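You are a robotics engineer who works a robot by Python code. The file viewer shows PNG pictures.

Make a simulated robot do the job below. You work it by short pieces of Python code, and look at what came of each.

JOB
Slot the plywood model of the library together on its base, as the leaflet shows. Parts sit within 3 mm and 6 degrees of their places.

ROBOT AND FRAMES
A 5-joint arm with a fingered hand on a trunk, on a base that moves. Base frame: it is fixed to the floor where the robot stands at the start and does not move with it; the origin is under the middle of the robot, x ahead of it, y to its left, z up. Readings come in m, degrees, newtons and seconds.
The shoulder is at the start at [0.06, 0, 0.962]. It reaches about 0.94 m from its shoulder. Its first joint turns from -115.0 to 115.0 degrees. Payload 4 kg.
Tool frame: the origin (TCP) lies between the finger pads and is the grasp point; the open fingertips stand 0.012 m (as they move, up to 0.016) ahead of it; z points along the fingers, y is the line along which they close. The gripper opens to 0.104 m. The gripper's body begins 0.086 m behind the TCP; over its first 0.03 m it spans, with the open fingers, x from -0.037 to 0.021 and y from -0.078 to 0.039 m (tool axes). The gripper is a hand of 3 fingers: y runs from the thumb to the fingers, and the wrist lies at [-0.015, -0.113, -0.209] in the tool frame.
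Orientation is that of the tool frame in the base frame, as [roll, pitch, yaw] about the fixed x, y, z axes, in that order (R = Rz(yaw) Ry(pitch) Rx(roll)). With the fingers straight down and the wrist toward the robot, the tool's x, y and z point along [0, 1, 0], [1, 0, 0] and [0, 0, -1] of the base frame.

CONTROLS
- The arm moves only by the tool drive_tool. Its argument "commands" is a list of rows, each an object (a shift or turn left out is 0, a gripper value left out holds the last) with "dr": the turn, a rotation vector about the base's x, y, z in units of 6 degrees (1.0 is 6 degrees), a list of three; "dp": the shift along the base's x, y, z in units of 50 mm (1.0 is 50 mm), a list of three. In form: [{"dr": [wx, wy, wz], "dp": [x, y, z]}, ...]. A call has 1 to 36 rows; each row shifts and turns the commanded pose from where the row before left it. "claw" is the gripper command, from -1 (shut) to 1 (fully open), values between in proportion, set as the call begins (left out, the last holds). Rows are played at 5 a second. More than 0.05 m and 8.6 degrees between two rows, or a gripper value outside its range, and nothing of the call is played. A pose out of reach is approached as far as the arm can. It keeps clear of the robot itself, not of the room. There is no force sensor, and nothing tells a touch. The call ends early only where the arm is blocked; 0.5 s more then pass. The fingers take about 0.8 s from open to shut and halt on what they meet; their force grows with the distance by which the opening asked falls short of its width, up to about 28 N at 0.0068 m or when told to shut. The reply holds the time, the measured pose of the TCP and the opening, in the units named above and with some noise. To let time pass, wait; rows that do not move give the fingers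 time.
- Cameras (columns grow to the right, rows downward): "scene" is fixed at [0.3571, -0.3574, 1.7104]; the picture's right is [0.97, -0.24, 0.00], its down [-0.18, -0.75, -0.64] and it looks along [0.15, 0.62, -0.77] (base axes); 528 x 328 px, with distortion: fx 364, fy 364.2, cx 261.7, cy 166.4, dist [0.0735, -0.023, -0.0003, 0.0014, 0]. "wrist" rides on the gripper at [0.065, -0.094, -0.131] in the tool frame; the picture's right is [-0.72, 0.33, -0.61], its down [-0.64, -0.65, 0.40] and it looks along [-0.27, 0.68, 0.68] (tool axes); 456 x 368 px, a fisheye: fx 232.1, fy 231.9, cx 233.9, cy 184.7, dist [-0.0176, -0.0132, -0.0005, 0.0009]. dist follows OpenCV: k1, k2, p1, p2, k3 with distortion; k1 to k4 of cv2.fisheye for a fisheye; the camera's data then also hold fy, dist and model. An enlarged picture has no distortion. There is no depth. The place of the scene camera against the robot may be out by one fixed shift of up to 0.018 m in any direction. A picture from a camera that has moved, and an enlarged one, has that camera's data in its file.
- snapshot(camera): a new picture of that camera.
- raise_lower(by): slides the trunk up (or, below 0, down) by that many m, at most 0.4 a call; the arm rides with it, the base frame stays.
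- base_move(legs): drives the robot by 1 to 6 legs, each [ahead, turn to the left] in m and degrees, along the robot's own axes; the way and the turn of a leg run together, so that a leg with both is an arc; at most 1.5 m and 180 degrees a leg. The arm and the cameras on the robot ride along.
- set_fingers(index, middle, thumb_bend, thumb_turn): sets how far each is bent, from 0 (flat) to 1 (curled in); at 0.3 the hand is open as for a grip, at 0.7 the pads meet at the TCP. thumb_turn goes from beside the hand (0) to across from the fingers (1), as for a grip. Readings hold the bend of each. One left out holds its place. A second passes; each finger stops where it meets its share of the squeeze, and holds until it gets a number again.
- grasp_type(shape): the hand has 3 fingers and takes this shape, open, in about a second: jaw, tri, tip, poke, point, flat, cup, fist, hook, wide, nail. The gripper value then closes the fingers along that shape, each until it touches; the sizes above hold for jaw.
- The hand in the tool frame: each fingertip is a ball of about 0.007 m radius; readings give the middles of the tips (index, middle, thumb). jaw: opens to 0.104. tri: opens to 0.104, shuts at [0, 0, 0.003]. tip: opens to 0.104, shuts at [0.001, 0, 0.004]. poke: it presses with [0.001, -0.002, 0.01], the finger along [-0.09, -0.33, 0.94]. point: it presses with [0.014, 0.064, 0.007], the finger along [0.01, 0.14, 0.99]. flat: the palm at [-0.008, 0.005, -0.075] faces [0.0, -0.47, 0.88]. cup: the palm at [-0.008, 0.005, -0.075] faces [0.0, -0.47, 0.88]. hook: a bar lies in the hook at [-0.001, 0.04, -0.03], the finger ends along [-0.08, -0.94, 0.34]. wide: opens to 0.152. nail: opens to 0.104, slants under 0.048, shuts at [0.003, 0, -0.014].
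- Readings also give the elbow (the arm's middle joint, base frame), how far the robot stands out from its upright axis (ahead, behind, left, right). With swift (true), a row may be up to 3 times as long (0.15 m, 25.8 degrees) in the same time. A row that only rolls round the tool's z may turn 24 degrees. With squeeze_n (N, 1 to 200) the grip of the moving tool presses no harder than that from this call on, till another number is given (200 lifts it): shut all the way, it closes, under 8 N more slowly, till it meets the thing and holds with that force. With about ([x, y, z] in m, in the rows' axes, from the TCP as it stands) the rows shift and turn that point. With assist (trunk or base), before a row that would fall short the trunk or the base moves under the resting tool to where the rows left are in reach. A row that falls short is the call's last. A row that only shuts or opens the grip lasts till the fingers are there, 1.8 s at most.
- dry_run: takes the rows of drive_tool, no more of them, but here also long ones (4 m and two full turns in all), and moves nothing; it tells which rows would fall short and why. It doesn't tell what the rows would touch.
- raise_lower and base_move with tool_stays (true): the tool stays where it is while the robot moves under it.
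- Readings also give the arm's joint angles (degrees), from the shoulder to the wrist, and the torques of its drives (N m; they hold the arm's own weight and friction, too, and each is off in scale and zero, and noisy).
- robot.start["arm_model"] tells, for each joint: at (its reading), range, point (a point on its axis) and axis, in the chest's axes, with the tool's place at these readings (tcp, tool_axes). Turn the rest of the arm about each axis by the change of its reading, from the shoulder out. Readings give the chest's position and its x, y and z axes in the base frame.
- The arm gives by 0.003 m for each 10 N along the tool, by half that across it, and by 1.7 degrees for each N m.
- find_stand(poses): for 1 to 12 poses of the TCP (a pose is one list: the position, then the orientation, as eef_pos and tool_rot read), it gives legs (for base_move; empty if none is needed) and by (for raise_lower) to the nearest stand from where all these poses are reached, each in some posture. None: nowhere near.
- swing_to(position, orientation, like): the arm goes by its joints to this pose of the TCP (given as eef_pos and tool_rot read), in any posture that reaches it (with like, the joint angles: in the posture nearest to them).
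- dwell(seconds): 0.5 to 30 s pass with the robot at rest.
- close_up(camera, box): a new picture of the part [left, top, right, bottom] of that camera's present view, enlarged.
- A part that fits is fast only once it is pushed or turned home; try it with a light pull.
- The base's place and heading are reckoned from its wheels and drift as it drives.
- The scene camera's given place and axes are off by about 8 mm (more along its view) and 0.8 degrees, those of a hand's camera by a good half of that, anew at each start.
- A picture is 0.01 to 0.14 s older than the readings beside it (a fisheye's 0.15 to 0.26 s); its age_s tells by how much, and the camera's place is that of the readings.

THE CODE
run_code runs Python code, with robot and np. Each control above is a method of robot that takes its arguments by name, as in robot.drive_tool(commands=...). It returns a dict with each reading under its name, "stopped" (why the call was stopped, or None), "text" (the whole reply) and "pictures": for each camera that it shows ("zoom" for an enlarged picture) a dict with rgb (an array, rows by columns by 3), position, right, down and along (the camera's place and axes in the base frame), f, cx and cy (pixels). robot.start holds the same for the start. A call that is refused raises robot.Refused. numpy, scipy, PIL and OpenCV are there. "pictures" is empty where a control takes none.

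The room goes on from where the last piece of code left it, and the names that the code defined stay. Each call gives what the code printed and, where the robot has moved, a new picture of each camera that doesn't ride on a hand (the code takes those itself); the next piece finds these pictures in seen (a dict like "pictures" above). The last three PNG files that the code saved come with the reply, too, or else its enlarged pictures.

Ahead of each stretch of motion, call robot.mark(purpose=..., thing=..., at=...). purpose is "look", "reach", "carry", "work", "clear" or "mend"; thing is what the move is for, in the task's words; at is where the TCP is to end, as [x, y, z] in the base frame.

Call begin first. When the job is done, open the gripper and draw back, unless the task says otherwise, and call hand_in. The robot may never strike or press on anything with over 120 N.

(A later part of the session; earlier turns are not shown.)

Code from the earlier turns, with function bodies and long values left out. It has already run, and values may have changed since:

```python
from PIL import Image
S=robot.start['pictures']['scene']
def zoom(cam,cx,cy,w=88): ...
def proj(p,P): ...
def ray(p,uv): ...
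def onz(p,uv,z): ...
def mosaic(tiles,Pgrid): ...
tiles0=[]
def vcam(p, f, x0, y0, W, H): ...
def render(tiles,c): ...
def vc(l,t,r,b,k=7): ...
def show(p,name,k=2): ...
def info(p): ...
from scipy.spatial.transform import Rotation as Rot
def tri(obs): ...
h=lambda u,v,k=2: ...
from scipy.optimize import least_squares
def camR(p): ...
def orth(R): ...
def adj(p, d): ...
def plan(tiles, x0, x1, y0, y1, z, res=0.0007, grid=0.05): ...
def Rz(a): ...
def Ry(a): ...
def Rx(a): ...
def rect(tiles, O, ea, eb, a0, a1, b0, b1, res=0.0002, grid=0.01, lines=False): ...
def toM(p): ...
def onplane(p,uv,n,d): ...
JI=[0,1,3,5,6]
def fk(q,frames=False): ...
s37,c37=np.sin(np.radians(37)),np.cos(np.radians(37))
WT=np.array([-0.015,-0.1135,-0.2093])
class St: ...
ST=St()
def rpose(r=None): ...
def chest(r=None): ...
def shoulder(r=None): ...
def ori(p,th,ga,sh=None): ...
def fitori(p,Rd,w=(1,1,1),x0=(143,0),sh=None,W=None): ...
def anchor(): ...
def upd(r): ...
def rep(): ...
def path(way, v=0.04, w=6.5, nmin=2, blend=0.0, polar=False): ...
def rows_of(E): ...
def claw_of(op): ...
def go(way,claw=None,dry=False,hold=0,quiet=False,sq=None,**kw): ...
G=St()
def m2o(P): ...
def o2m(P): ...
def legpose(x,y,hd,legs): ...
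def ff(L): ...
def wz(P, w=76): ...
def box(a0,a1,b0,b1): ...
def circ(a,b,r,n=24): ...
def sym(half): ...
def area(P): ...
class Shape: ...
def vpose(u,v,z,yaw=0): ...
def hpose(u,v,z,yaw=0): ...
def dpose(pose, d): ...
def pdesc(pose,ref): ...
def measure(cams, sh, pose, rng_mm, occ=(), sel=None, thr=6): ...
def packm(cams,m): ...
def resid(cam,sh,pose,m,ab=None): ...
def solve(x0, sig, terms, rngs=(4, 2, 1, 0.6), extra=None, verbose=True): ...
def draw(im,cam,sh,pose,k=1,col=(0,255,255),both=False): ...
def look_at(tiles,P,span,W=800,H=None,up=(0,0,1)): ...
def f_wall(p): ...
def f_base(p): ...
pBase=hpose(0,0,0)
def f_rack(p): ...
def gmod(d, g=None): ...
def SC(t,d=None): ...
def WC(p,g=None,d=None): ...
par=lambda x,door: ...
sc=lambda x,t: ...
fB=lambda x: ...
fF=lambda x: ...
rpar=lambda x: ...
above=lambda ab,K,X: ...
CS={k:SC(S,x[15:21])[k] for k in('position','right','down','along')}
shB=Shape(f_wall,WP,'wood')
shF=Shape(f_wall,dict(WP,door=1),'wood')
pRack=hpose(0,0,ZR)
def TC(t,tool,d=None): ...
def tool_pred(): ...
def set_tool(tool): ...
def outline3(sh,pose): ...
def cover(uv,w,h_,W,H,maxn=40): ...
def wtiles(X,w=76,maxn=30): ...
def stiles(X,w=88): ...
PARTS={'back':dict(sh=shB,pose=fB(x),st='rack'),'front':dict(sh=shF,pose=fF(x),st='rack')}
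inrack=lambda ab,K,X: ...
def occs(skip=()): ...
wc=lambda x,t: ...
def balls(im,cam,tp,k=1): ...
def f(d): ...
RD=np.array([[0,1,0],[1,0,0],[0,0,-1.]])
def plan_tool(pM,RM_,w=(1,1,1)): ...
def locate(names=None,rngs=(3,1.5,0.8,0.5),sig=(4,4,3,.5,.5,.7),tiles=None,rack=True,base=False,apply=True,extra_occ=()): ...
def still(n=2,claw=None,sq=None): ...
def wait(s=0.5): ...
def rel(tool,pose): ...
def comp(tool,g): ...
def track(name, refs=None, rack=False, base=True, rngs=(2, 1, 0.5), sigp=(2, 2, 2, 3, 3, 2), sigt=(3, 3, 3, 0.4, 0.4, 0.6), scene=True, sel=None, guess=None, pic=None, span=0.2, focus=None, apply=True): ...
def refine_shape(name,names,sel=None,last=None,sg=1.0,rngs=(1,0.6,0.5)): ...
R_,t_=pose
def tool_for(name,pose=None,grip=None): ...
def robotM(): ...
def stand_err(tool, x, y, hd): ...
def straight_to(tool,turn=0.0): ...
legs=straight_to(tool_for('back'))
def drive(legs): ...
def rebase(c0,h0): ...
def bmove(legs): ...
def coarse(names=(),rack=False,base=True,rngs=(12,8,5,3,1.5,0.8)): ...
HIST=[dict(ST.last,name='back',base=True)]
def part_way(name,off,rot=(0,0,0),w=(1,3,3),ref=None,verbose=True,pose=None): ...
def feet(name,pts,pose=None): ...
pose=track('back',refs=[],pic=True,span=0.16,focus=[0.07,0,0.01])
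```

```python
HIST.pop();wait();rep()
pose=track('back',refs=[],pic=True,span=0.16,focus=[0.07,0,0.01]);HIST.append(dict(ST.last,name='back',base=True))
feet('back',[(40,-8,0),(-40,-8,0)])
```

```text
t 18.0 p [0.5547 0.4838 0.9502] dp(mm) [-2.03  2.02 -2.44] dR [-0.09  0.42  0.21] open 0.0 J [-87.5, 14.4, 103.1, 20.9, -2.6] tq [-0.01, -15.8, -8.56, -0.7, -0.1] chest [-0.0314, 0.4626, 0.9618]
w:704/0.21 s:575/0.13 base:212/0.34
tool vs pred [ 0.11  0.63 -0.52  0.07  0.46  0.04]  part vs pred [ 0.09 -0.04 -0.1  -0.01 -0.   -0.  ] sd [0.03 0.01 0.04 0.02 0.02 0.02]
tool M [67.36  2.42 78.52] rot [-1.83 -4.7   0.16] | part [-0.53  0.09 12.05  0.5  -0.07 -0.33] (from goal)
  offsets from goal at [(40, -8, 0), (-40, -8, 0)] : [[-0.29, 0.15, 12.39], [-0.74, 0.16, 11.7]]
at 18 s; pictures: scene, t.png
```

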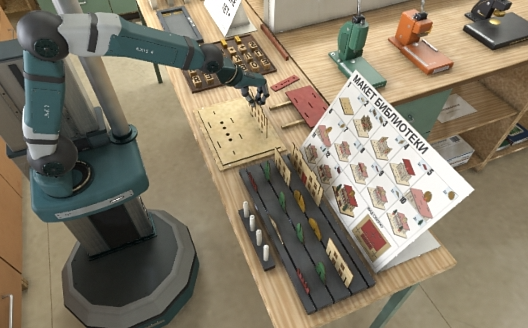

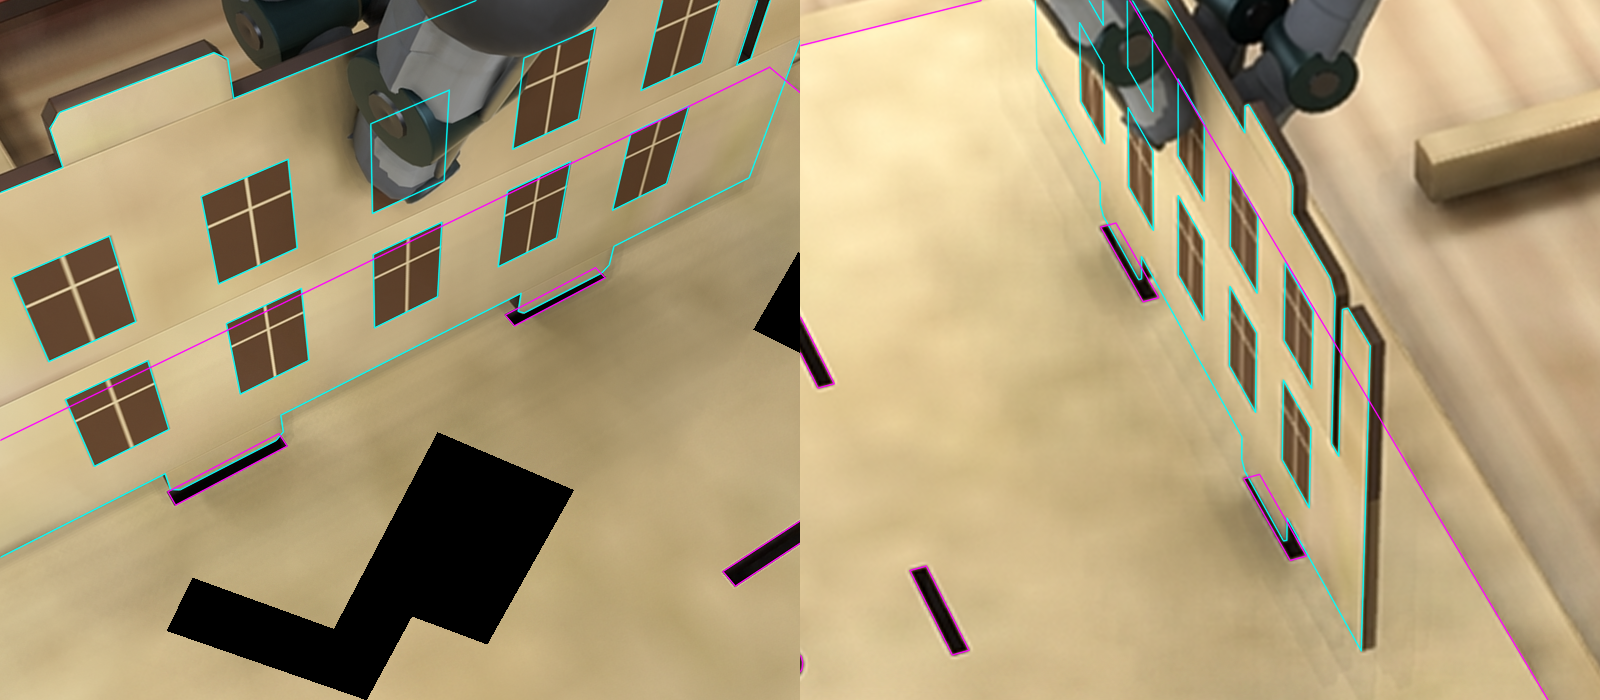

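```python
def f_base(p):
    w=p['w']/2;e=p['e']
    return box(-90,100,-130,130),[box(u-w,u+w,v-l/2-e/2,v+l/2+e/2) for u,v,l in [(70,40,24),(70,-40,24),(0,40,24),(0,-40,24),(p['tu'],p['tv'],16),(p['tu'],-p['tv'],16),(p['fu'],p['fv'],30),(p['fu'],-p['fv'],30)]]+[circ(p['hu'],v,p['r']) for v in (p['h2'],p['h1'],-p['h1'],-p['h2'])],[]
shBase=Shape(f_base,dict(w=3.4,e=0.5,tu=-43,tv=98,fu=-75,fv=48,hu=-35,h1=16,h2=42,r=6.15),'wood',t=0.0,step=1.0)
bn=list(shBase.par);holes=lambda ab,K,X:K==1
def FS(c,s):
    c['f']=c['f'];c['fs']=s;return c
n0=8+len(bn)
bp=lambda x:dict(zip(bn,x[8:n0]))
sc=lambda x,t:FS(SC(t,x[:6]),1+x[6]/1000)
terms=[dict(name='sBase',tiles=tiles0,cam=sc,sh=shBase,pose=lambda x:pBase,sel=holes,par=bp,w=2)]
for i,H_ in enumerate(HIST):
    o=n0+12*i;wc=lambda x,t,o=o,H_=H_:FS(TC(t,dpose(H_['tool'],x[o:o+6])),1+x[7]/1000);pp=lambda x,o=o,H_=H_:dpose(H_['pose'],x[o+6:o+12]);sh=PARTS[H_['name']]['sh']
    terms+=[dict(name='w',tiles=H_['wt'],cam=wc,sh=sh,pose=pp),dict(name='s',tiles=H_['st'],cam=sc,sh=sh,pose=pp),dict(name='wb',tiles=H_['wt'],cam=wc,sh=shBase,pose=lambda x:pBase,sel=holes,par=bp,occ=[(sh,H_['pose'])])]
x,sd=solve(np.r_[np.zeros(8),list(shBase.par.values()),np.zeros(12*len(HIST))],np.r_[5,5,5,.2,.2,.2,3,3,[0.5]*len(bn),[3]*12*len(HIST)],terms,rngs=(0.8,0.5,0.4))
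print(x[:8].round(3),sd[:8].round(3));print({k:round(float(v),2) for k,v in bp(x).items()});print(x[n0:].reshape(-1,6).round(2))
feet('back',[(40,-8,0),(-40,-8,0)],dpose(HIST[-1]['pose'],x[-6:]))
```

```text
sBase:520/0.13 w:795/0.27 s:650/0.18 wb:483/0.14 w:702/0.20 s:581/0.15 wb:269/0.13
[ 2.235  0.293 -0.309  0.004 -0.11   0.047 -0.514 -1.18 ] [0.627 0.904 2.626 0.046 0.031 0.023 2.264 0.96 ]
{'w': 3.46, 'e': 0.65, 'tu': -43.05, 'tv': 98.13, 'fu': -75.05, 'fv': 48.11, 'hu': -35.03, 'h1': 16.01, 'h2': 42.06, 'r': 6.22}
[[ 0.5  -0.23  0.04  0.09  0.11  0.04]
 [ 0.22 -0.07  0.14  0.1   0.12  0.03]
 [ 0.35 -0.09 -0.16  0.08  0.15  0.02]
 [ 0.03  0.06 -0.06  0.08  0.16  0.02]]
  offsets from goal at [(40, -8, 0), (-40, -8, 0)] : [[-0.3, 0.22, 12.39], [-0.72, 0.23, 11.58]]
at 18 s; pictures: none, as the robot has not moved
```

```python
CSold=dict(CS);CS={k:SC(S,x[:6])[k] for k in('position','right','down','along')}
def remap(pose,old,new):
    Ro=np.array([old['right'],old['down'],old['along']]).T;Rn=np.array([new['right'],new['down'],new['along']]).T
    return (Rn@Ro.T@pose[0],new['position']+Rn@Ro.T@(pose[1]-old['position']))
print(pdesc(remap(PARTS['front']['pose'],CSold,CS),PARTS['front']['pose']))
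shBase=Shape(f_base,dict(w=3.47,e=0.62,tu=-43,tv=98.05,fu=-75,fv=48.05,hu=-35,h1=16,h2=42,r=6.22),'wood',t=0.0,step=1.0)
H_=HIST[-1];tool=dpose(H_['tool'],x[-12:-6]);pose=dpose(H_['pose'],x[-6:]);set_tool(tool);PARTS['back'].update(pose=pose,grip=rel(tool,pose))
go([part_way('back',[0,0,9.3])],nmin=2,quiet=True);wait();rep()
pose=track('back',refs=[],pic=True,span=0.16,focus=[0.07,0,0.01],rngs=(1.2,0.7,0.4))
feet('back',[(40,-8,0),(-40,-8,0)]);
```

```text
[ 0.07 -0.35 -0.14  0.05  0.1   0.03]
plan: off [0, 0, 9.3] orientation left over [ 0.32 -0.    0.03] th,ga 137.94 -3.05
t 19.4 p [0.5574 0.4841 0.9478] dp(mm) [ 0.31  2.15 -2.15] dR [0.11 0.24 0.09] open 0.0 J [-87.5, 14.6, 103.3, 20.3, -2.9] tq [-0.01, -15.85, -8.48, -0.71, -0.1] chest [-0.0314, 0.4626, 0.9618]
w:705/0.22 s:582/0.17 base:274/0.13
tool vs pred [ 0.47 -0.26  0.25  0.07 -0.19 -0.13]  part vs pred [ 0.14 -0.05 -0.12  0.    0.   -0.02] sd [0.03 0.01 0.04 0.02 0.02 0.02]
tool M [68.56  2.17 75.91] rot [-1.94 -4.83  0.38] | part [ 0.82 -0.28  9.43  0.39 -0.19 -0.13] (from goal)
  offsets from goal at [(40, -8, 0), (-40, -8, 0)] : [[0.94, -0.23, 9.71], [0.76, -0.23, 9.16]]
at 19 s; pictures: scene, t.png
```

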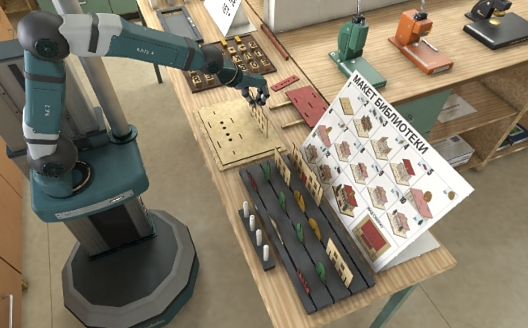

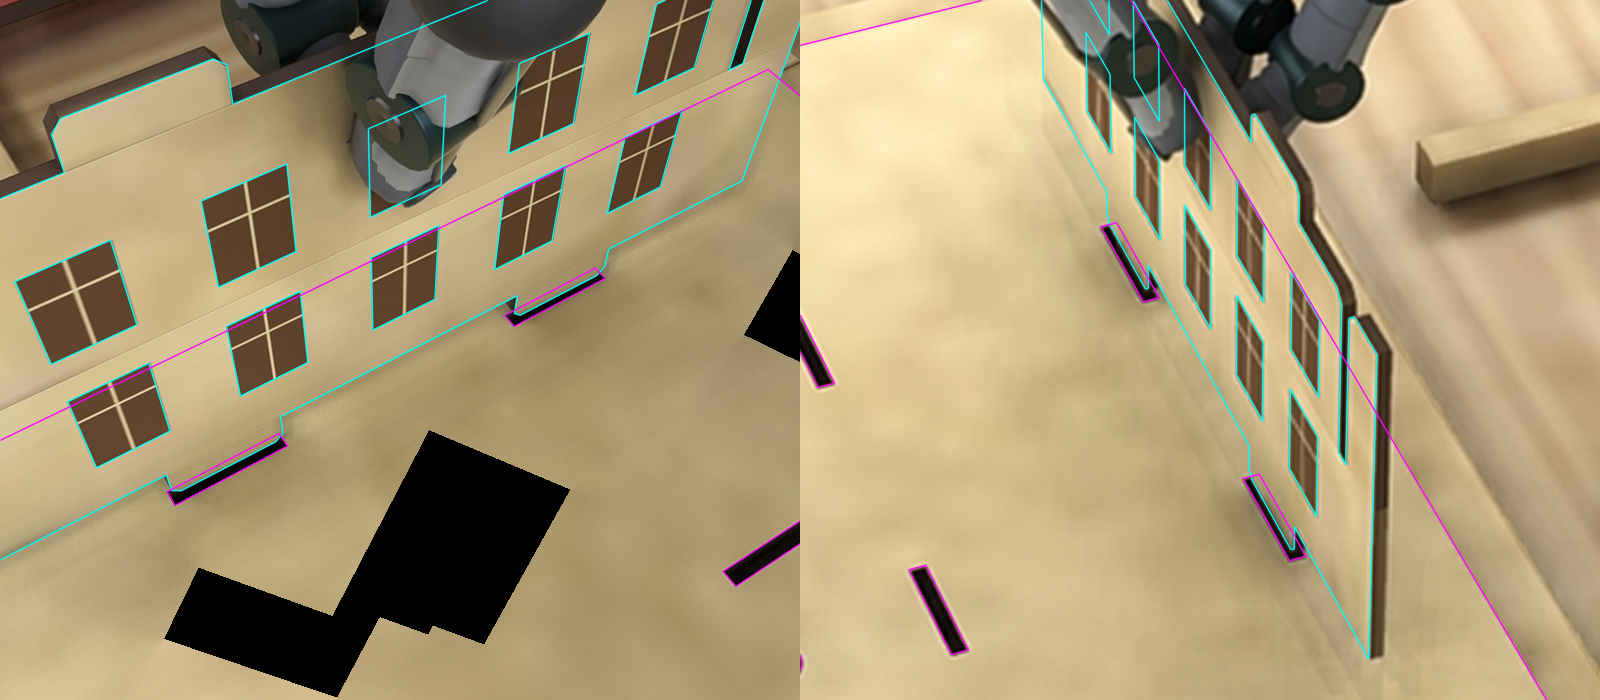

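```python
def shift(d,dth=0,dga=0): return (ST.p+Rz(G.a)@np.array(d,float)/1000,ST.th+dth,ST.ga+dga)
go([shift([-0.85,0.23,-0.6])],nmin=1,quiet=True);wait();rep()
pose=track('back',refs=[],rngs=(1.2,0.7,0.4))
feet('back',[(40,-8,0),(-40,-8,0)]);
```

```text
t 20.5 p [0.555  0.4844 0.9474] dp(mm) [-1.21  2.35 -1.95] dR [0.12 0.14 0.08] open 0.0 J [-87.5, 14.6, 103.5, 20.1, -2.9] tq [-0.05, -15.83, -8.55, -0.66, -0.11] chest [-0.0314, 0.4626, 0.9618]
w:701/0.21 s:586/0.14 base:260/0.11
tool vs pred [ 0.42  0.12 -0.15  0.05  0.03  0.02]  part vs pred [ 0.02 -0.01 -0.02  0.   -0.01 -0.  ] sd [0.03 0.01 0.04 0.02 0.02 0.02]
tool M [68.13  2.52 75.16] rot [-1.89 -4.8   0.42] | part [ 0.39  0.12  8.66  0.44 -0.17 -0.09] (from goal)
  offsets from goal at [(40, -8, 0), (-40, -8, 0)] : [[0.47, 0.18, 8.96], [0.35, 0.19, 8.35]]
at 20 s; pictures: scene, 293_zoom.png, 294_zoom.png, 295_zoom.png
```

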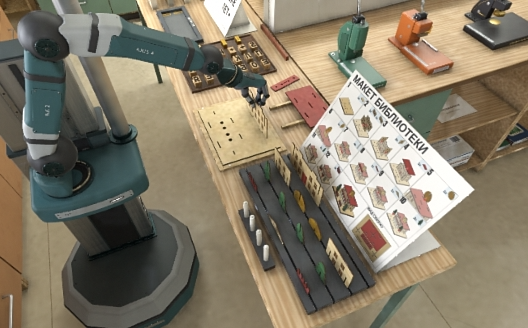

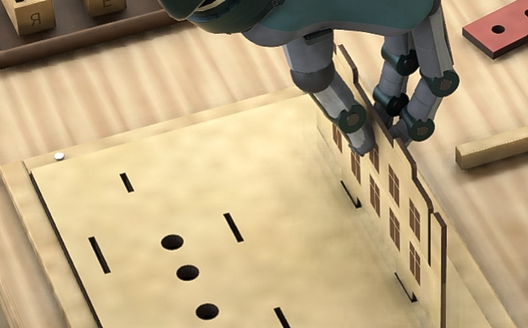

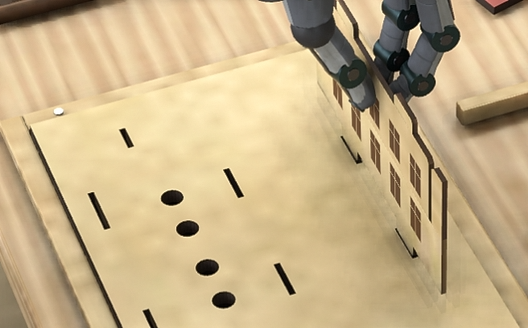

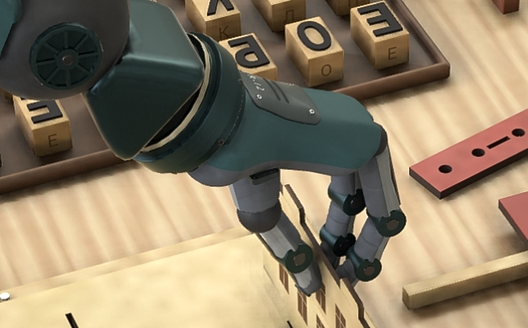

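```python
def steps(ds,hold=0,claw=None,**kw):
    # explicit rows: cumulative M offsets in mm (optionally dth,dga)
    E=np.array([np.r_[ST.p+Rz(G.a)@np.array(d[:3],float)/1000,ST.th+(d[3] if len(d)>3 else 0),ST.ga+(d[4] if len(d)>4 else 0)] for d in ds])
    rows,p,R=rows_of(E);rows+=[{'dp':[0,0,0]}]*hold
    a={} if claw is None else {'claw':claw}
    r=upd(robot.drive_tool(commands=rows,**a,**kw));ST.p,ST.R,ST.th,ST.ga=p,R,E[-1,3],E[-1,4]
    if r.get('stopped'):rep();anchor()
    return r
steps([[-0.42,-0.1,-0.1],[-0.42,-0.1,-1.2],[-0.42,-0.1,-2.6]]);wait();rep()
pose=track('back',refs=[],rngs=(2,1.2,0.7,0.4),sel=lambda ab,K,X:X[:,2]>0.001,pic='raw',span=0.16,focus=[0.07,0,0.01])
feet('back',[(40,-8,0),(-40,-8,0)]);
```

```text
t 22.0 p [0.5541 0.4844 0.9454] dp(mm) [-1.71  2.51 -1.35] dR [-0.01  0.32  0.18] open 0.0 J [-87.6, 14.6, 104.0, 19.6, -2.9] tq [-0.23, -15.76, -8.33, -0.63, -0.06] chest [-0.0314, 0.4626, 0.9618]
w:673/0.27 s:548/0.17 base:239/0.13
tool vs pred [-1.09  0.62  0.01 -0.08 -0.17  0.03]  part vs pred [-0.42 -0.9   0.17 -0.06 -0.84 -0.25] sd [0.03 0.01 0.04 0.02 0.03 0.02]
tool M [66.62  3.04 72.57] rot [-1.97 -4.97  0.45] | part [-0.37 -0.43  6.29  0.3  -1.18 -0.31] (from goal)
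  offsets from goal at [(40, -8, 0), (-40, -8, 0)] : [[0.01, -0.39, 6.5], [-0.42, -0.38, 6.08]]
at 22 s; pictures: scene, t.png
```

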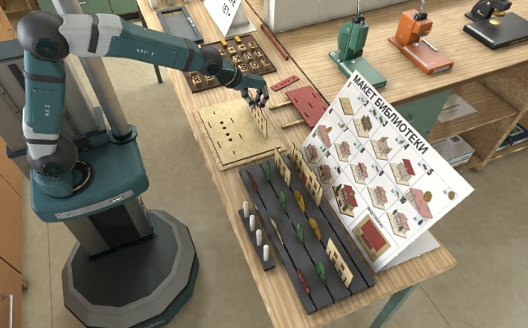

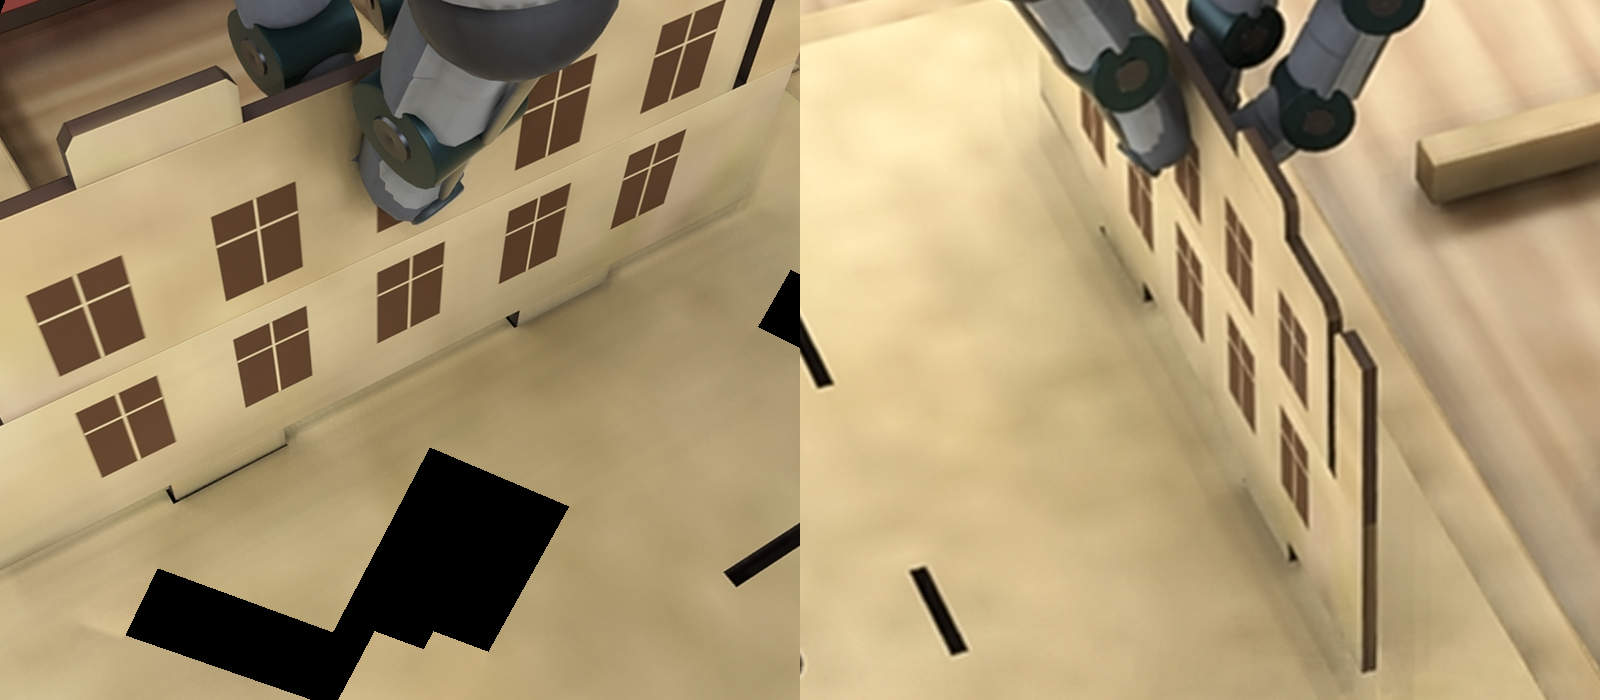

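```python
def tq(r=None): return np.array([(r or ST.r)['joint torques'][i] for i in JI])
def force(t0,t1=None):
    # rough force on the tool (N, M axes) from the change of the torques
    j=[ST.r['joint angles'][i] for i in JI];p,R,fr=fk(j,True)
    J=np.array([np.cross(a,p-o) for o,a in fr]);d=(tq() if t1 is None else t1)-t0;w=np.array([1/.4,1/.5,1/.25,1/.05,1/.03])
    F=np.linalg.lstsq(J*w[:,None],-d*w,rcond=None)[0];return (Rz(chest()[1]-G.a)@F).round(1)
t0=tq()
steps([[0.7,-0.2,-1.5],[1.2,-0.4,-4],[1.2,-0.4,-6.5],[1.2,-0.4,-8.8]]);wait();rep();print('force',force(t0))
ontop=lambda ab,K,X:X[:,2]>0.001
pose=track('back',refs=[],rngs=(3,2,1.2,0.7,0.4),sel=ontop,pic='raw',span=0.2,focus=[0.07,0,0.02])
feet('back',[(40,-8,0),(-40,-8,0),(0,80,0)]);
```

```text
t 23.6 p [0.5555 0.4847 0.9392] dp(mm) [-1.56  3.03  1.25] dR [0.04 0.02 0.23] open 0.0 J [-87.6, 15.2, 104.3, 18.6, -2.9] tq [0.41, -12.44, -5.48, 0.0, -0.13] chest [-0.0319, 0.4627, 0.9619]
force [-0.9  0.9  6.4]
w:654/0.27 s:537/0.16 base:228/0.17
tool vs pred [0.27 0.49 2.35 0.19 0.11 0.08]  part vs pred [ 0.    0.11  0.5  -0.26  1.07  0.01] sd [0.03 0.01 0.04 0.02 0.03 0.02]
tool M [68.09  3.13 66.12] rot [-1.77 -4.87  0.48] | part [-0.26 -0.3   0.29  0.23  0.   -0.26] (from goal)
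  offsets from goal at [(40, -8, 0), (-40, -8, 0), (0, 80, 0)] : [[-0.08, -0.27, 0.45], [-0.44, -0.27, 0.13], [-0.26, -0.62, 0.29]]
at 24 s; pictures: scene, t.png
```

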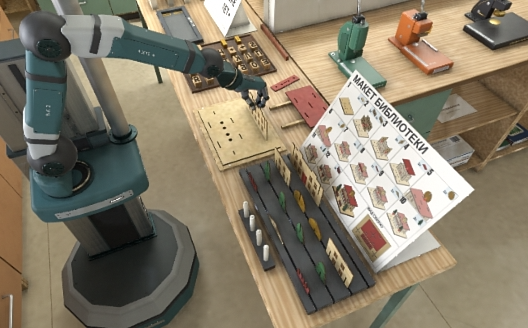

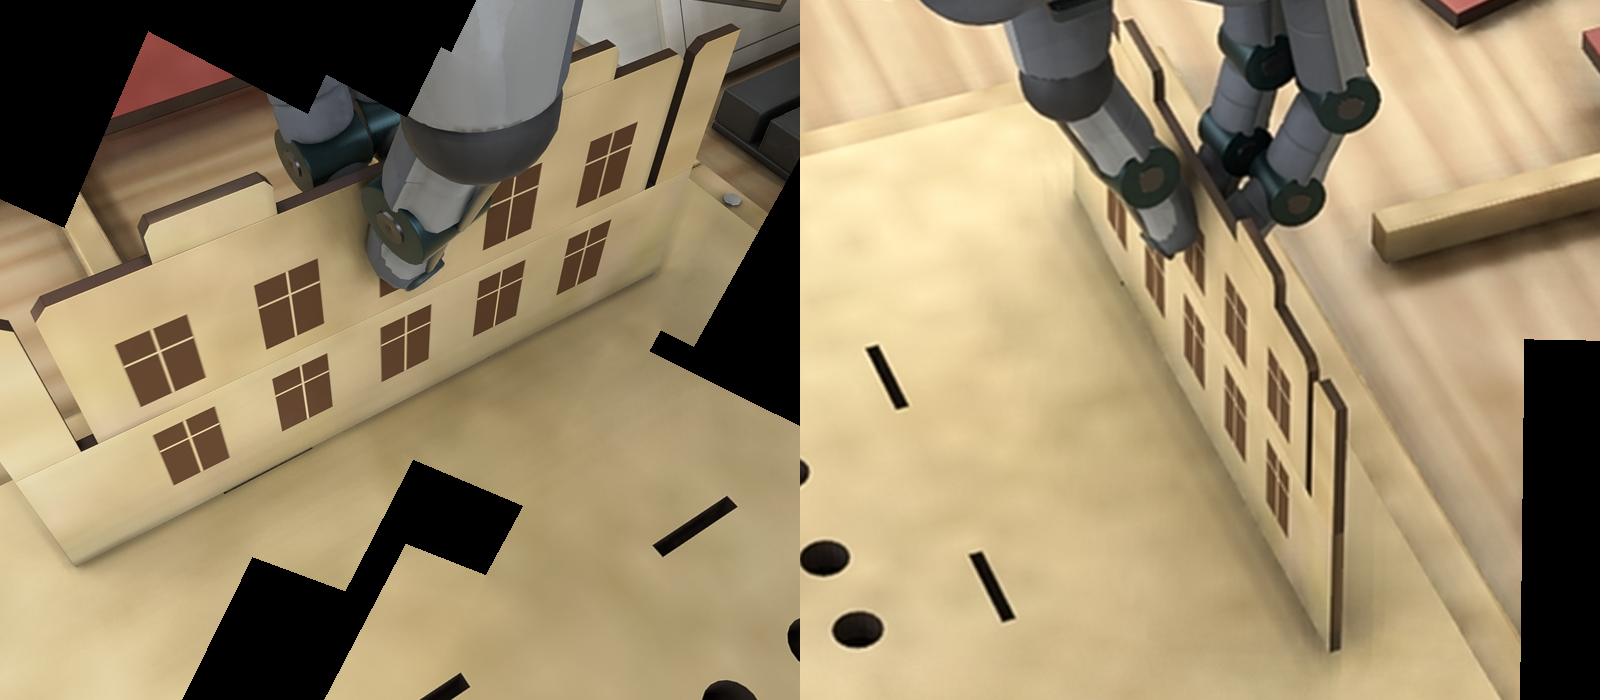

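```python
steps([[0,0,-1],[0,0,-2.2]]);wait();rep();print('force',force(t0))
pose=track('back',refs=[],rngs=(3,2,1.2,0.7,0.4),sel=ontop,apply=False)
steps([[0,0,2],[0,0,4.5],[0,0,6.3]]);wait();rep();print('force',force(t0))
pose=track('back',refs=[],rngs=(4,3,2,1.2,0.7,0.4),sel=ontop,pic='raw',span=0.2,focus=[0.07,0,0.02])
```

```text
t 24.8 p [0.5554 0.4847 0.9386] dp(mm) [-1.66  3.03  2.85] dR [0.04 0.02 0.33] open 0.0 J [-87.6, 15.3, 104.2, 18.5, -2.9] tq [1.45, -11.74, -4.94, 0.16, -0.21] chest [-0.0309, 0.4634, 0.9621]
force [-0.9  2.8  7.6]
w:650/0.21 s:542/0.18 base:228/0.26
tool vs pred [0.67 0.72 1.9  0.06 0.05 0.07]  part vs pred [-0.   -0.82  0.09  0.02  0.38 -0.08] sd [0.03 0.01 0.04 0.02 0.03 0.02]
tool M [68.76  3.85 65.82] rot [-1.71 -4.82  0.55] | part [-0.09 -0.31  0.06  0.3   0.44 -0.27] (from goal)
t 26.2 p [0.5565 0.4828 0.941 ] dp(mm) [-0.56  1.13 -1.05] dR [-0.09  0.21  0.12] open 0.0 J [-87.5, 15.2, 103.9, 19.2, -2.9] tq [0.06, -16.17, -8.72, -0.84, -0.1] chest [-0.0309, 0.4628, 0.9621]
force [-0.7  0.9 -0.5]
w:717/0.19 s:580/0.21 base:253/0.27
tool vs pred [ 0.61 -0.38 -2.26  0.01  0.21  0.02]  part vs pred [ 0.29 -0.69 -0.54  0.68  0.1   0.24] sd [0.04 0.02 0.04 0.02 0.02 0.02]
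tool M [68.71  2.75 67.96] rot [-1.76 -4.65  0.5 ] | part [ 0.3  -0.58  1.55  0.91  0.31 -0.  ] (from goal)
at 26 s; pictures: scene, t.png
```

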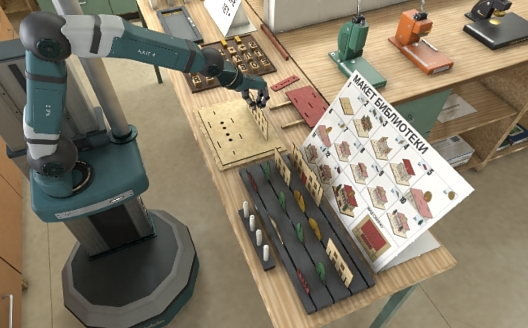

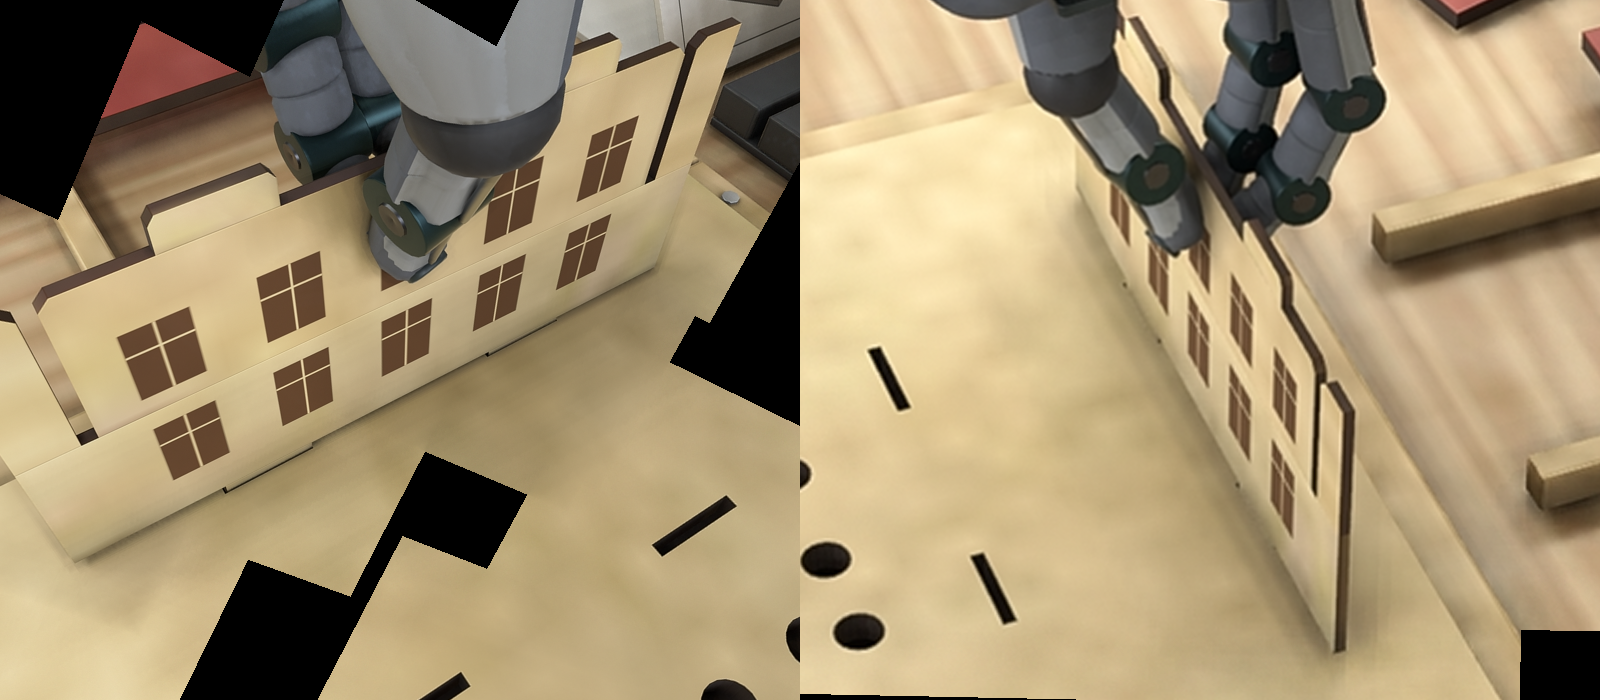

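```python
steps([[-0.3,0.3,-1.5],[-0.3,0.3,-3.0]],hold=1)
def pre(toolT,legs,w=(1,1,1)):
    # the arm pose to take now, so that after the legs the tool is at toolT
    x,y,hd=robotM();x2,y2,h2=legpose(x,y,hd,legs);Rr=Rz(hd-h2)
    p=np.array([x,y,0])+Rr@(toolT[1]-np.array([x2,y2,0]));return plan_tool(p,Rr@toolT[0],w)[0]
def up(dz,d=(0,0)): return shift([d[0],d[1],dz])
robot.mark(purpose='clear',thing='back wall',at=[float(a) for a in up(60)[0]])
still(2,claw=claw_of(0.03));PARTS['back']['st']='placed'
PF=PARTS['front']['pose']
gF=(Ry(-2.3)@RD,PF[1]+PF[0]@[0,0.068,-0.0021]);print(gF[1])
legs=straight_to(gF)
hov=(gF[0],gF[1]+[0,0,0.065])
go([up(40),pre(hov,legs)],v=0.03,blend=0.012)
def fit_static(name,rngs=(4,2,1,0.5),sel=ontop,guess=None,sig=(1,1,1,1,3,1),tiles=None,verbose=True):
    # scene camera alone
    P=PARTS[name];p0=guess or P['pose'];stl=tiles or stiles(outline3(P['sh'],p0));pp=lambda x:dpose(p0,x)
    x,sd=solve(np.zeros(6),sig,[dict(name=name,tiles=stl,cam=lambda x,t:SC(t),sh=P['sh'],pose=pp,sel=sel,occ=occs([name]))],rngs=rngs,verbose=verbose)
    P['pose']=pp(x);print(name,'from goal' if P['st']=='placed' else 'moved',pdesc(P['pose'],P['goal'] if P['st']=='placed' else p0),'sd',sd.round(2));return stl
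robot.mark(purpose='reach',thing='front wall',at=[float(a) for a in m2o(gF[1])])
wait()
pose=track('back',refs=[],guess=PARTS['back']['goal'],rngs=(4,2,1,0.5),sel=ontop,pic=True,focus=[0.07,0,0.04])
bmove(legs)
```

```text
[ 0.1013 -0.2847  0.068 ]
from [ -0.516   0.068 -89.145] leg 0.3046 0.0 to [ -0.511  -0.236 -89.145] err,reach,J1 [  0.      0.489 -88.833]
t 29.7 p [0.5815 0.5042 1.0051] dp(mm) [-0.82  1.54 -1.99] dR [-0.17  0.15  0.45] open 0.0315 J [-89.0, 17.6, 88.7, 34.1, -0.7] tq [-0.34, -17.51, -8.36, -0.7, -0.07] chest [-0.0308, 0.4629, 0.9621]
w:276/0.63 s:246/0.59 base:256/0.10
tool vs pred [-0.14 -0.12  0.87 -0.47 -0.45  0.26]  part vs pred [ 3.88 -1.15 -4.19 -1.03 -3.11 -0.32] sd [0.06 0.11 0.22 0.14 0.08 0.04]
tool M [ 96.59  19.78 133.88] rot [-0.46 -2.75  0.27] | part [ 3.88 -1.15 -4.19 -1.03 -3.11 -0.32] (from goal)
base planned [ -0.5104  -0.239  -88.8872] reckoned [ -0.5096  -0.2381 -88.7657]
t 33.0 p [0.6288 0.2045 1.0054] dp(mm) [-2.34  0.34 -1.69] dR [-0.15  0.05  0.42] open 0.0315 J [-89.0, 17.5, 88.9, 34.0, -0.7] tq [-0.02, -16.84, -8.8, -0.64, -0.11] chest [0.0179, 0.163, 0.9612]
at 33 s; pictures: scene, t.png
```

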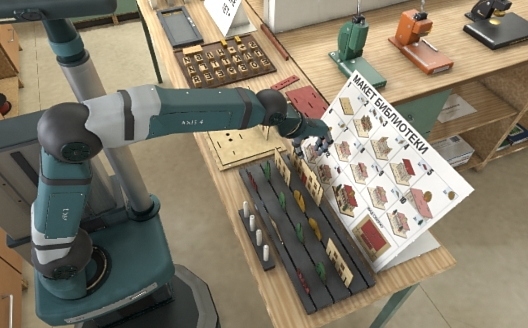

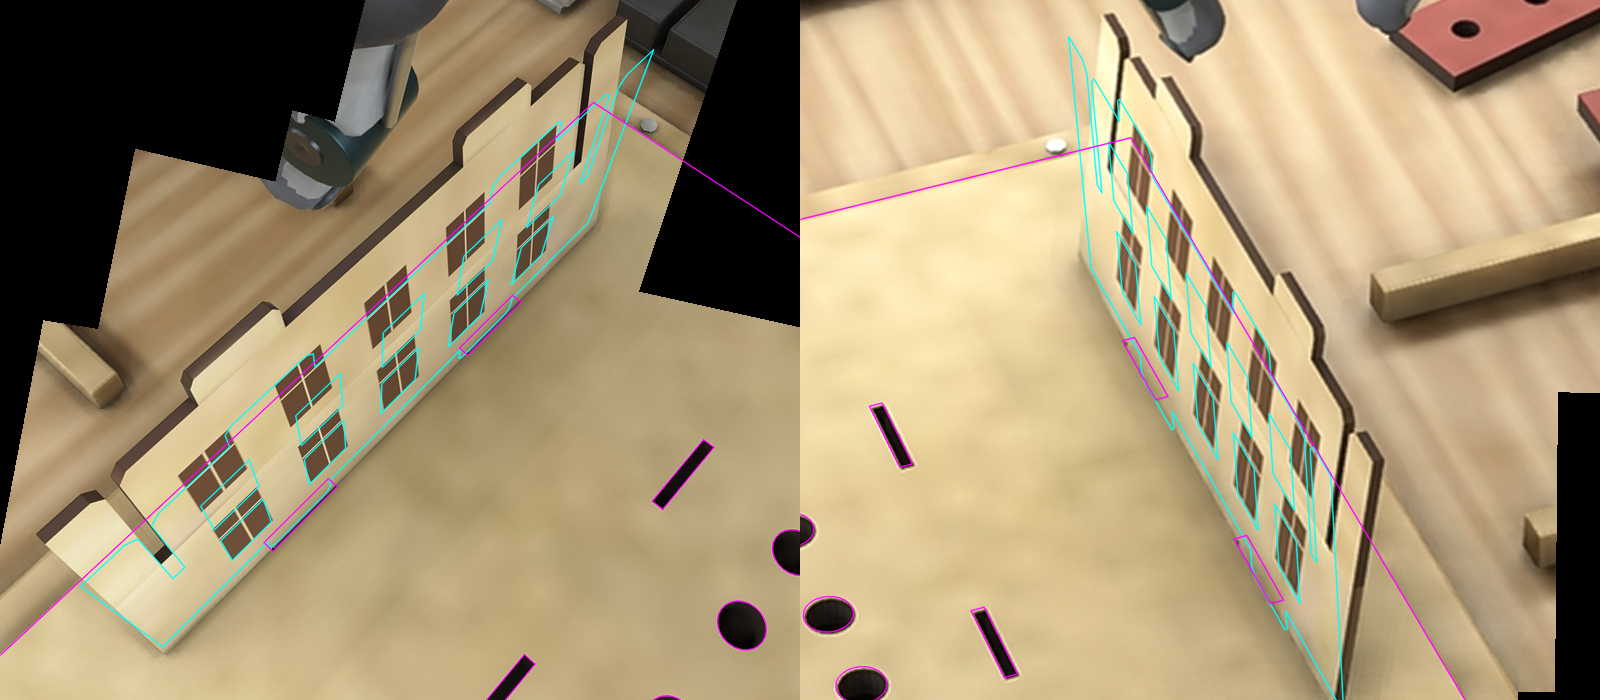

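```python
def refit(name,guess,last=None,sel=ontop,rngs=(3,2,1,0.5),sig=(2,2,2,2,3,2),pic=None):
    L_=last or ST.last;P=PARTS[name];pp=lambda x:dpose(guess,x)
    terms=[dict(name='w',tiles=L_['wt'],cam=lambda x,t:TC(t,L_['tool']),sh=P['sh'],pose=pp,sel=sel,occ=occs([name]))]
    if L_['st']:terms.append(dict(name='s',tiles=L_['st'],cam=lambda x,t:SC(t),sh=P['sh'],pose=pp,sel=sel,occ=occs([name])))
    x,sd=solve(np.zeros(6),sig,terms,rngs=rngs);P['pose']=pp(x);print(name,pdesc(P['pose'],P.get('goal',guess)));return P['pose']
Lb=ST.last
refit('back',dpose(PARTS['back']['goal'],[0,0,0,0,4,0]))
# rack and front wall again under the corrected scene camera
PARTS['front']['pose']=remap(PARTS['front']['pose'],CSold,CS);pRack=remap(pRack,CSold,CS);print(pdesc(pRack,hpose(0,0,0)))
tool=coarse(['front'],rack=True,base=False)
pose=track('front',refs=[],rack=True,base=True,sel=inrack,pic=True,focus=[0.1,-0.28,0.04],span=0.25)
```

```text
w:758/0.36 s:731/0.30
back [ 0.44 -1.02 -0.2  -0.21  6.04 -0.14]
[-0.08 -0.41  5.91  0.05  0.1   0.03]
front:693/0.20 rack:598/0.64
tool moved vs prediction [-0.79 -4.2  -1.06 -0.19  0.13 -0.24] sd [0.05 0.05 0.05 0.03 0.03 0.02] 
 tool in M [ 102.65 -286.81  132.82] rot [-0.66 -2.62  0.17]
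w:689/0.18 s:633/0.10 rack:459/0.55 base:0/0.00
tool vs pred [-0.01 -0.1   0.45  0.05  0.02  0.07]  part vs pred [-0.02  0.07  0.47  0.05 -0.02  0.05] sd [0.13 0.23 0.34 0.09 0.07 0.03]
tool M [ 102.64 -286.91  133.28] rot [-0.6  -2.6   0.23] | part [ 100.37 -285.12    0.32   -0.03    2.66    0.07] (from goal)
at 33 s; pictures: t.png
```

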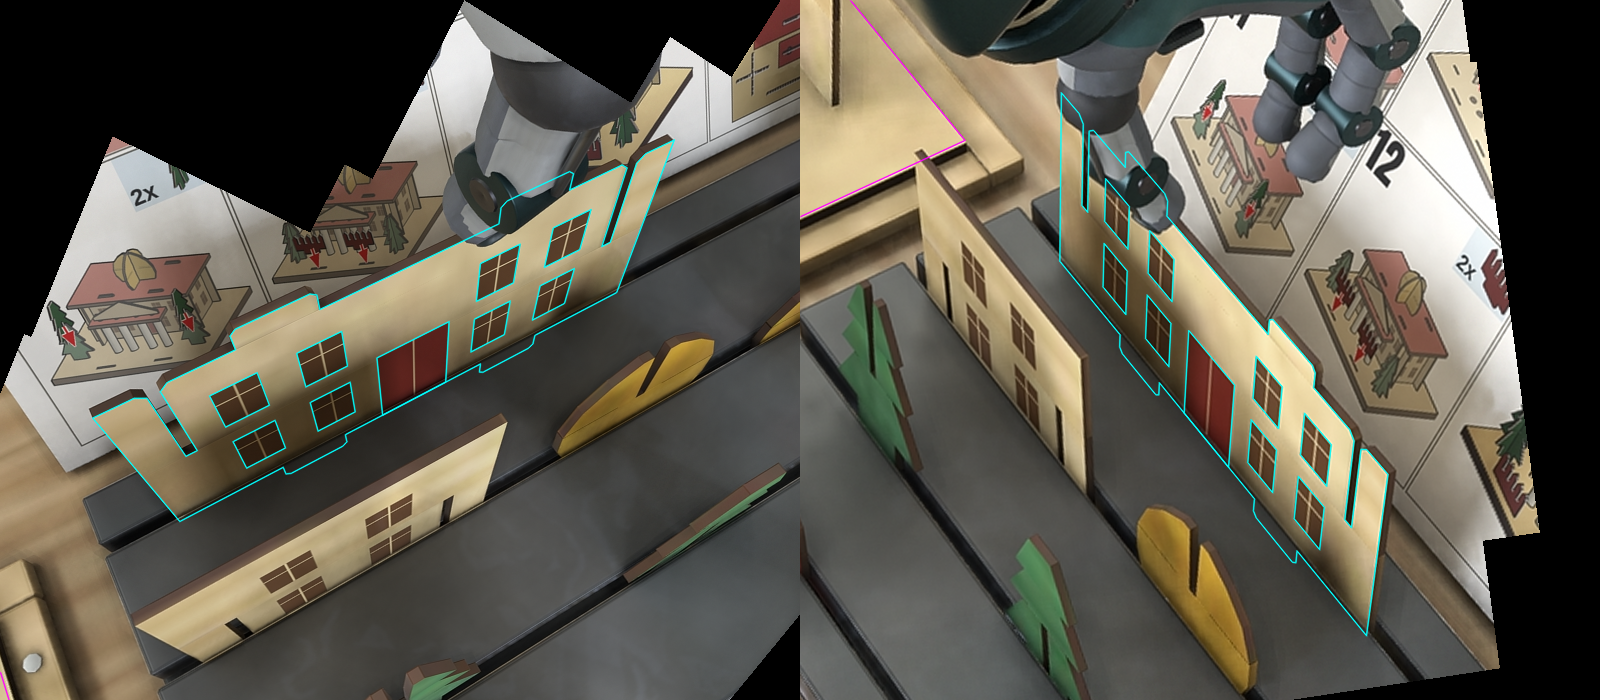

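```python
PF=PARTS['front']['pose']
gF=(Ry(-2.2)@RD,PF[1]+PF[0]@[0,0.068,-0.0021])
w2_,e=plan_tool(gF[1],gF[0],(1,1,3));print(e)
go([(w2_[0]+[0,0,0.035],w2_[1],w2_[2]),w2_],v=0.025,blend=0.01,quiet=True);wait()
tool=locate(['front']);print('off',((tool[1]-gF[1])*1000).round(2))
def pinch(sq=None):
    still(1,claw=-1,sq=sq);print('opening',ST.r['opening'],ST.r['bend'])
if abs(tool[1][0]-gF[1][0])<0.0016:
    pinch();PARTS['front']['grip']=rel(tool,PF);PARTS['front']['st']='held'
    tl_=tool_pred()
    w1,e=plan_tool(tl_[1]+[0.001,0,0.02],tl_[0]);w15,e=plan_tool(tl_[1]+[-0.002,0,0.09],Ry(-2)@tl_[0]);w2_,e=plan_tool(tl_[1]+[-0.09,0,0.112],Ry(-2.5)@tl_[0])
    robot.mark(purpose='carry',thing='front wall',at=[float(a) for a in m2o([0.0,0,0.067])])
    go([w1,w15,w2_],v=0.025,blend=0.012);wait()
    pose=track('front',refs=[],rack=True,base=False,rngs=(5,3,1.5,0.8,0.5),sigp=(2,2,2,3,5,2),pic=True)
    print(PARTS['front']['grip'])
```

```text
[-0.2934  0.0003 -0.0248]
front:455/0.16 rack:453/0.86
tool moved vs prediction [ 0.85  0.09  0.46 -0.14  0.06  0.19] sd [0.03 0.02 0.04 0.02 0.04 0.02] 
 tool in M [ 102.28 -285.     68.8 ] rot [-0.43 -2.14  0.18]
off [0.85 0.09 0.46]
opening 0.0 [0.71, 0.71, 0.68, 1.0]
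t 39.2 p [0.5382 0.1961 1.0514] dp(mm) [-2.35  2.78 -2.76] dR [-0.2   0.04  0.56] open 0.0 J [-89.3, 0.0, 104.1, 34.2, -0.2] tq [-0.6, -12.24, -8.76, -0.73, -0.06] chest [0.0177, 0.163, 0.9612]
w:245/1.21 s:145/0.70 rack:140/1.06
tool vs pred [-0.47  1.03  0.37 -0.34 -0.55  1.4 ]  part vs pred [ 3.94 -0.98 -0.7   0.74  4.   -2.84] sd [0.09 0.03 0.1  0.05 0.08 0.05]
tool M [  11.81 -283.98  181.17] rot [-0.68 -5.19  1.61] | part [  12.7  -284.48  112.04    0.45    3.61   -1.33] (from goal)
(array([[ 0.9985, -0.0233, -0.0495],
       [ 0.0525,  0.1524,  0.9869],
       [-0.0155, -0.988 ,  0.1534]]), array([ 0.0004, -0.0054,  0.0689]))
at 40 s; pictures: scene, t.png
```

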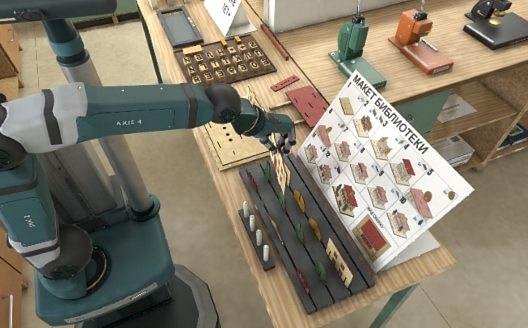

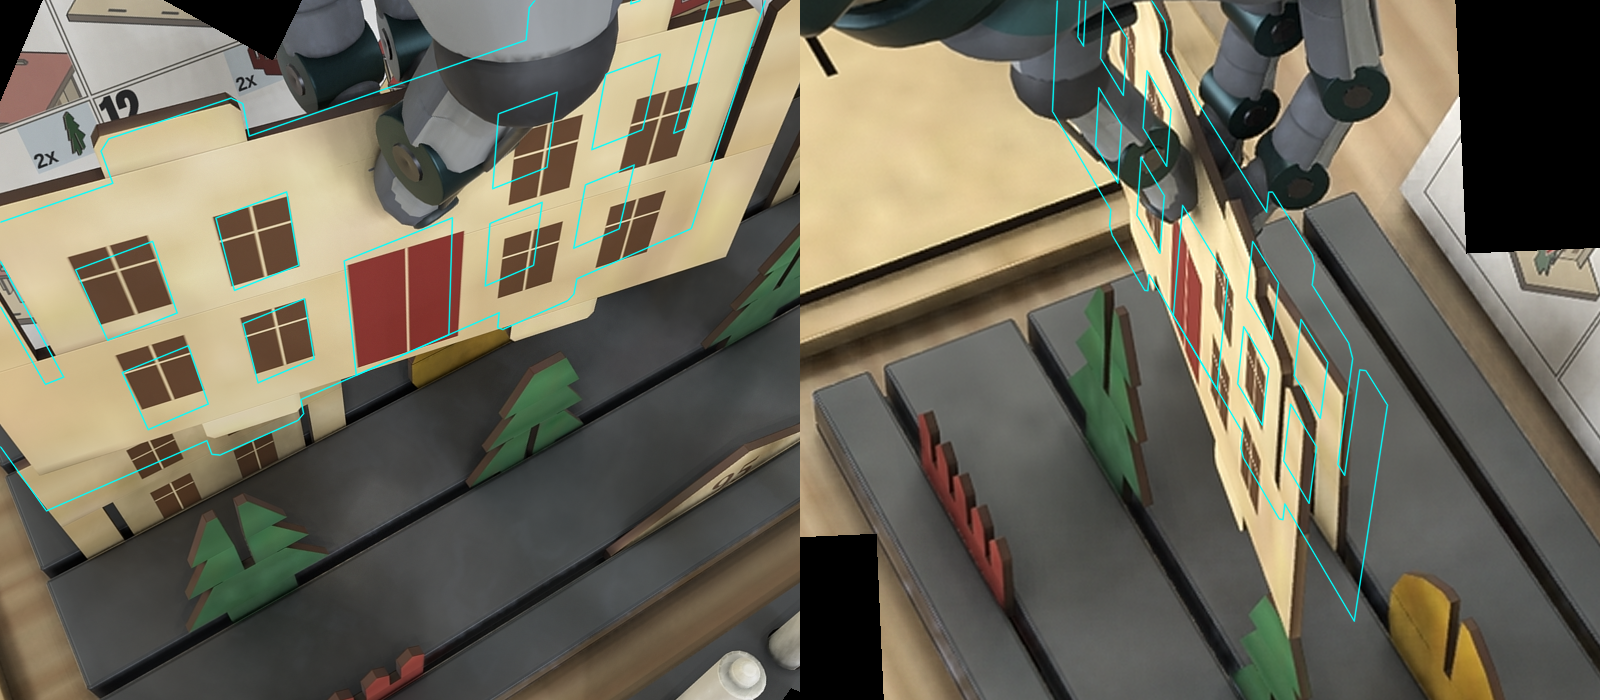

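```python
print(ST.r['bend'],ST.r['fingertips'],ST.r['opening'])
for r_ in ST.log[-5:]:print(r_['time'],r_['bend'],r_['fingertips'])
# undo the bad fit
xb=ST.last['x'];tb=ST.last['tool'];tp0=(Rot.from_rotvec(np.radians(xb[3:6])).as_matrix().T@tb[0],tb[1]-xb[:3]/1000);set_tool(tp0)
def score(cams,sh,pose,tol=0.8,sel=None):
    m=measure(cams,sh,pose,tol,(),sel,8);return np.minimum(m[:,8],25).sum()/25
def search_grip(name,wt,g0,tool,yaws=(0,),pitches=(0,),rolls=(0,),top=3,sel=None):
    P=PARTS[name];cams=[TC(t,tool) for t in wt];b=comp(tool,g0);res=[]
    for ya in yaws:
        for pi in pitches:
            for ro in rolls:
                Rr=b[0]@Ry(ya)@Rx(pi)@Rz(ro)@b[0].T;ps=(Rr@b[0],tool[1]+Rr@(b[1]-tool[1]))
                pp=lambda x:dpose(ps,x);T=dict(tiles=wt,cam=lambda x,t:TC(t,tool),sh=P['sh'],pose=pp,sel=sel)
                x,_=solve(np.zeros(6),[3,3,3,3,3,3],[T],rngs=(5,3,1.5,0.7),verbose=False)
                res.append((score(cams,P['sh'],pp(x),0.3,sel),(ya,pi,ro),pp(x)))
    res.sort(key=lambda a:-a[0])
    for s_,k_,p_ in res[:top]:print(round(s_),k_,pdesc(p_,b))
    return res[0][2]
g0=(Rx(0)@np.array([[1,0,0],[0,0.08,0.997],[0,-0.997,0.08]]),np.array([0,-0.0034,0.068]));g0=(orth(g0[0]),g0[1])
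ps=search_grip('front',ST.last['wt'],g0,tp0,yaws=(-14,-9,-4),pitches=(-4,0,4))
PARTS['front']['grip']=rel(tp0,ps)
pose=track('front',refs=[],rack=True,base=False,rngs=(2,1.5,0.8,0.5),pic=True)
print(PARTS['front']['grip'])
W3=zoom('wrist',240,215,100);show(W3,'a.png')
```

```text
[0.71, 0.71, 0.68, 1.0] [[0.0045, 0.0044, 0.0027], [-0.0134, 0.0023, 0.0024], [0.0006, -0.0085, 0.002]] 0.0
34.4 [0.59, 0.58, 0.58, 1.0] [[0.0059, 0.0221, 0.0037], [-0.0114, 0.0221, 0.0039], [0.0002, -0.0239, 0.0034]]
34.9 [0.59, 0.58, 0.58, 1.0] [[0.0059, 0.0221, 0.0037], [-0.0114, 0.0221, 0.0039], [0.0002, -0.0239, 0.0034]]
37.0 [0.71, 0.71, 0.68, 1.0] [[0.0067, 0.0036, 0.0039], [-0.0089, 0.0046, 0.0036], [0.0006, -0.0085, 0.002]]
39.2 [0.71, 0.71, 0.68, 1.0] [[0.0045, 0.0044, 0.0027], [-0.0134, 0.0023, 0.0024], [0.0006, -0.0085, 0.002]]
39.7 [0.71, 0.71, 0.68, 1.0] [[0.0045, 0.0044, 0.0027], [-0.0134, 0.0023, 0.0024], [0.0006, -0.0085, 0.002]]
716 (-4, 4, 0) [ -4.29   0.09   0.58   0.08   1.66 -10.39]
716 (-4, 0, 0) [ -4.29   0.09   0.58   0.08   1.66 -10.39]
716 (-9, 4, 0) [ -4.29   0.09   0.58   0.08   1.66 -10.39]
w:830/0.32 s:623/0.16 rack:495/0.41
tool vs pred [-0.83  0.01 -0.18  0.18 -0.09 -0.02]  part vs pred [ 0.05 -0.02 -0.03 -0.01  0.03  0.01] sd [0.03 0.02 0.03 0.02 0.02 0.02]
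tool M [  11.44 -284.99  180.62] rot [-0.22 -4.72  0.16] | part [   9.38 -285.19  113.12   -0.15    1.6   -10.21] (from goal)
(array([[ 0.9837, -0.004 , -0.1798],
       [ 0.1791,  0.1103,  0.9776],
       [ 0.016 , -0.9939,  0.1092]]), array([ 0.0001, -0.0076,  0.0671]))
at 40 s; pictures: t.png, a.png
```

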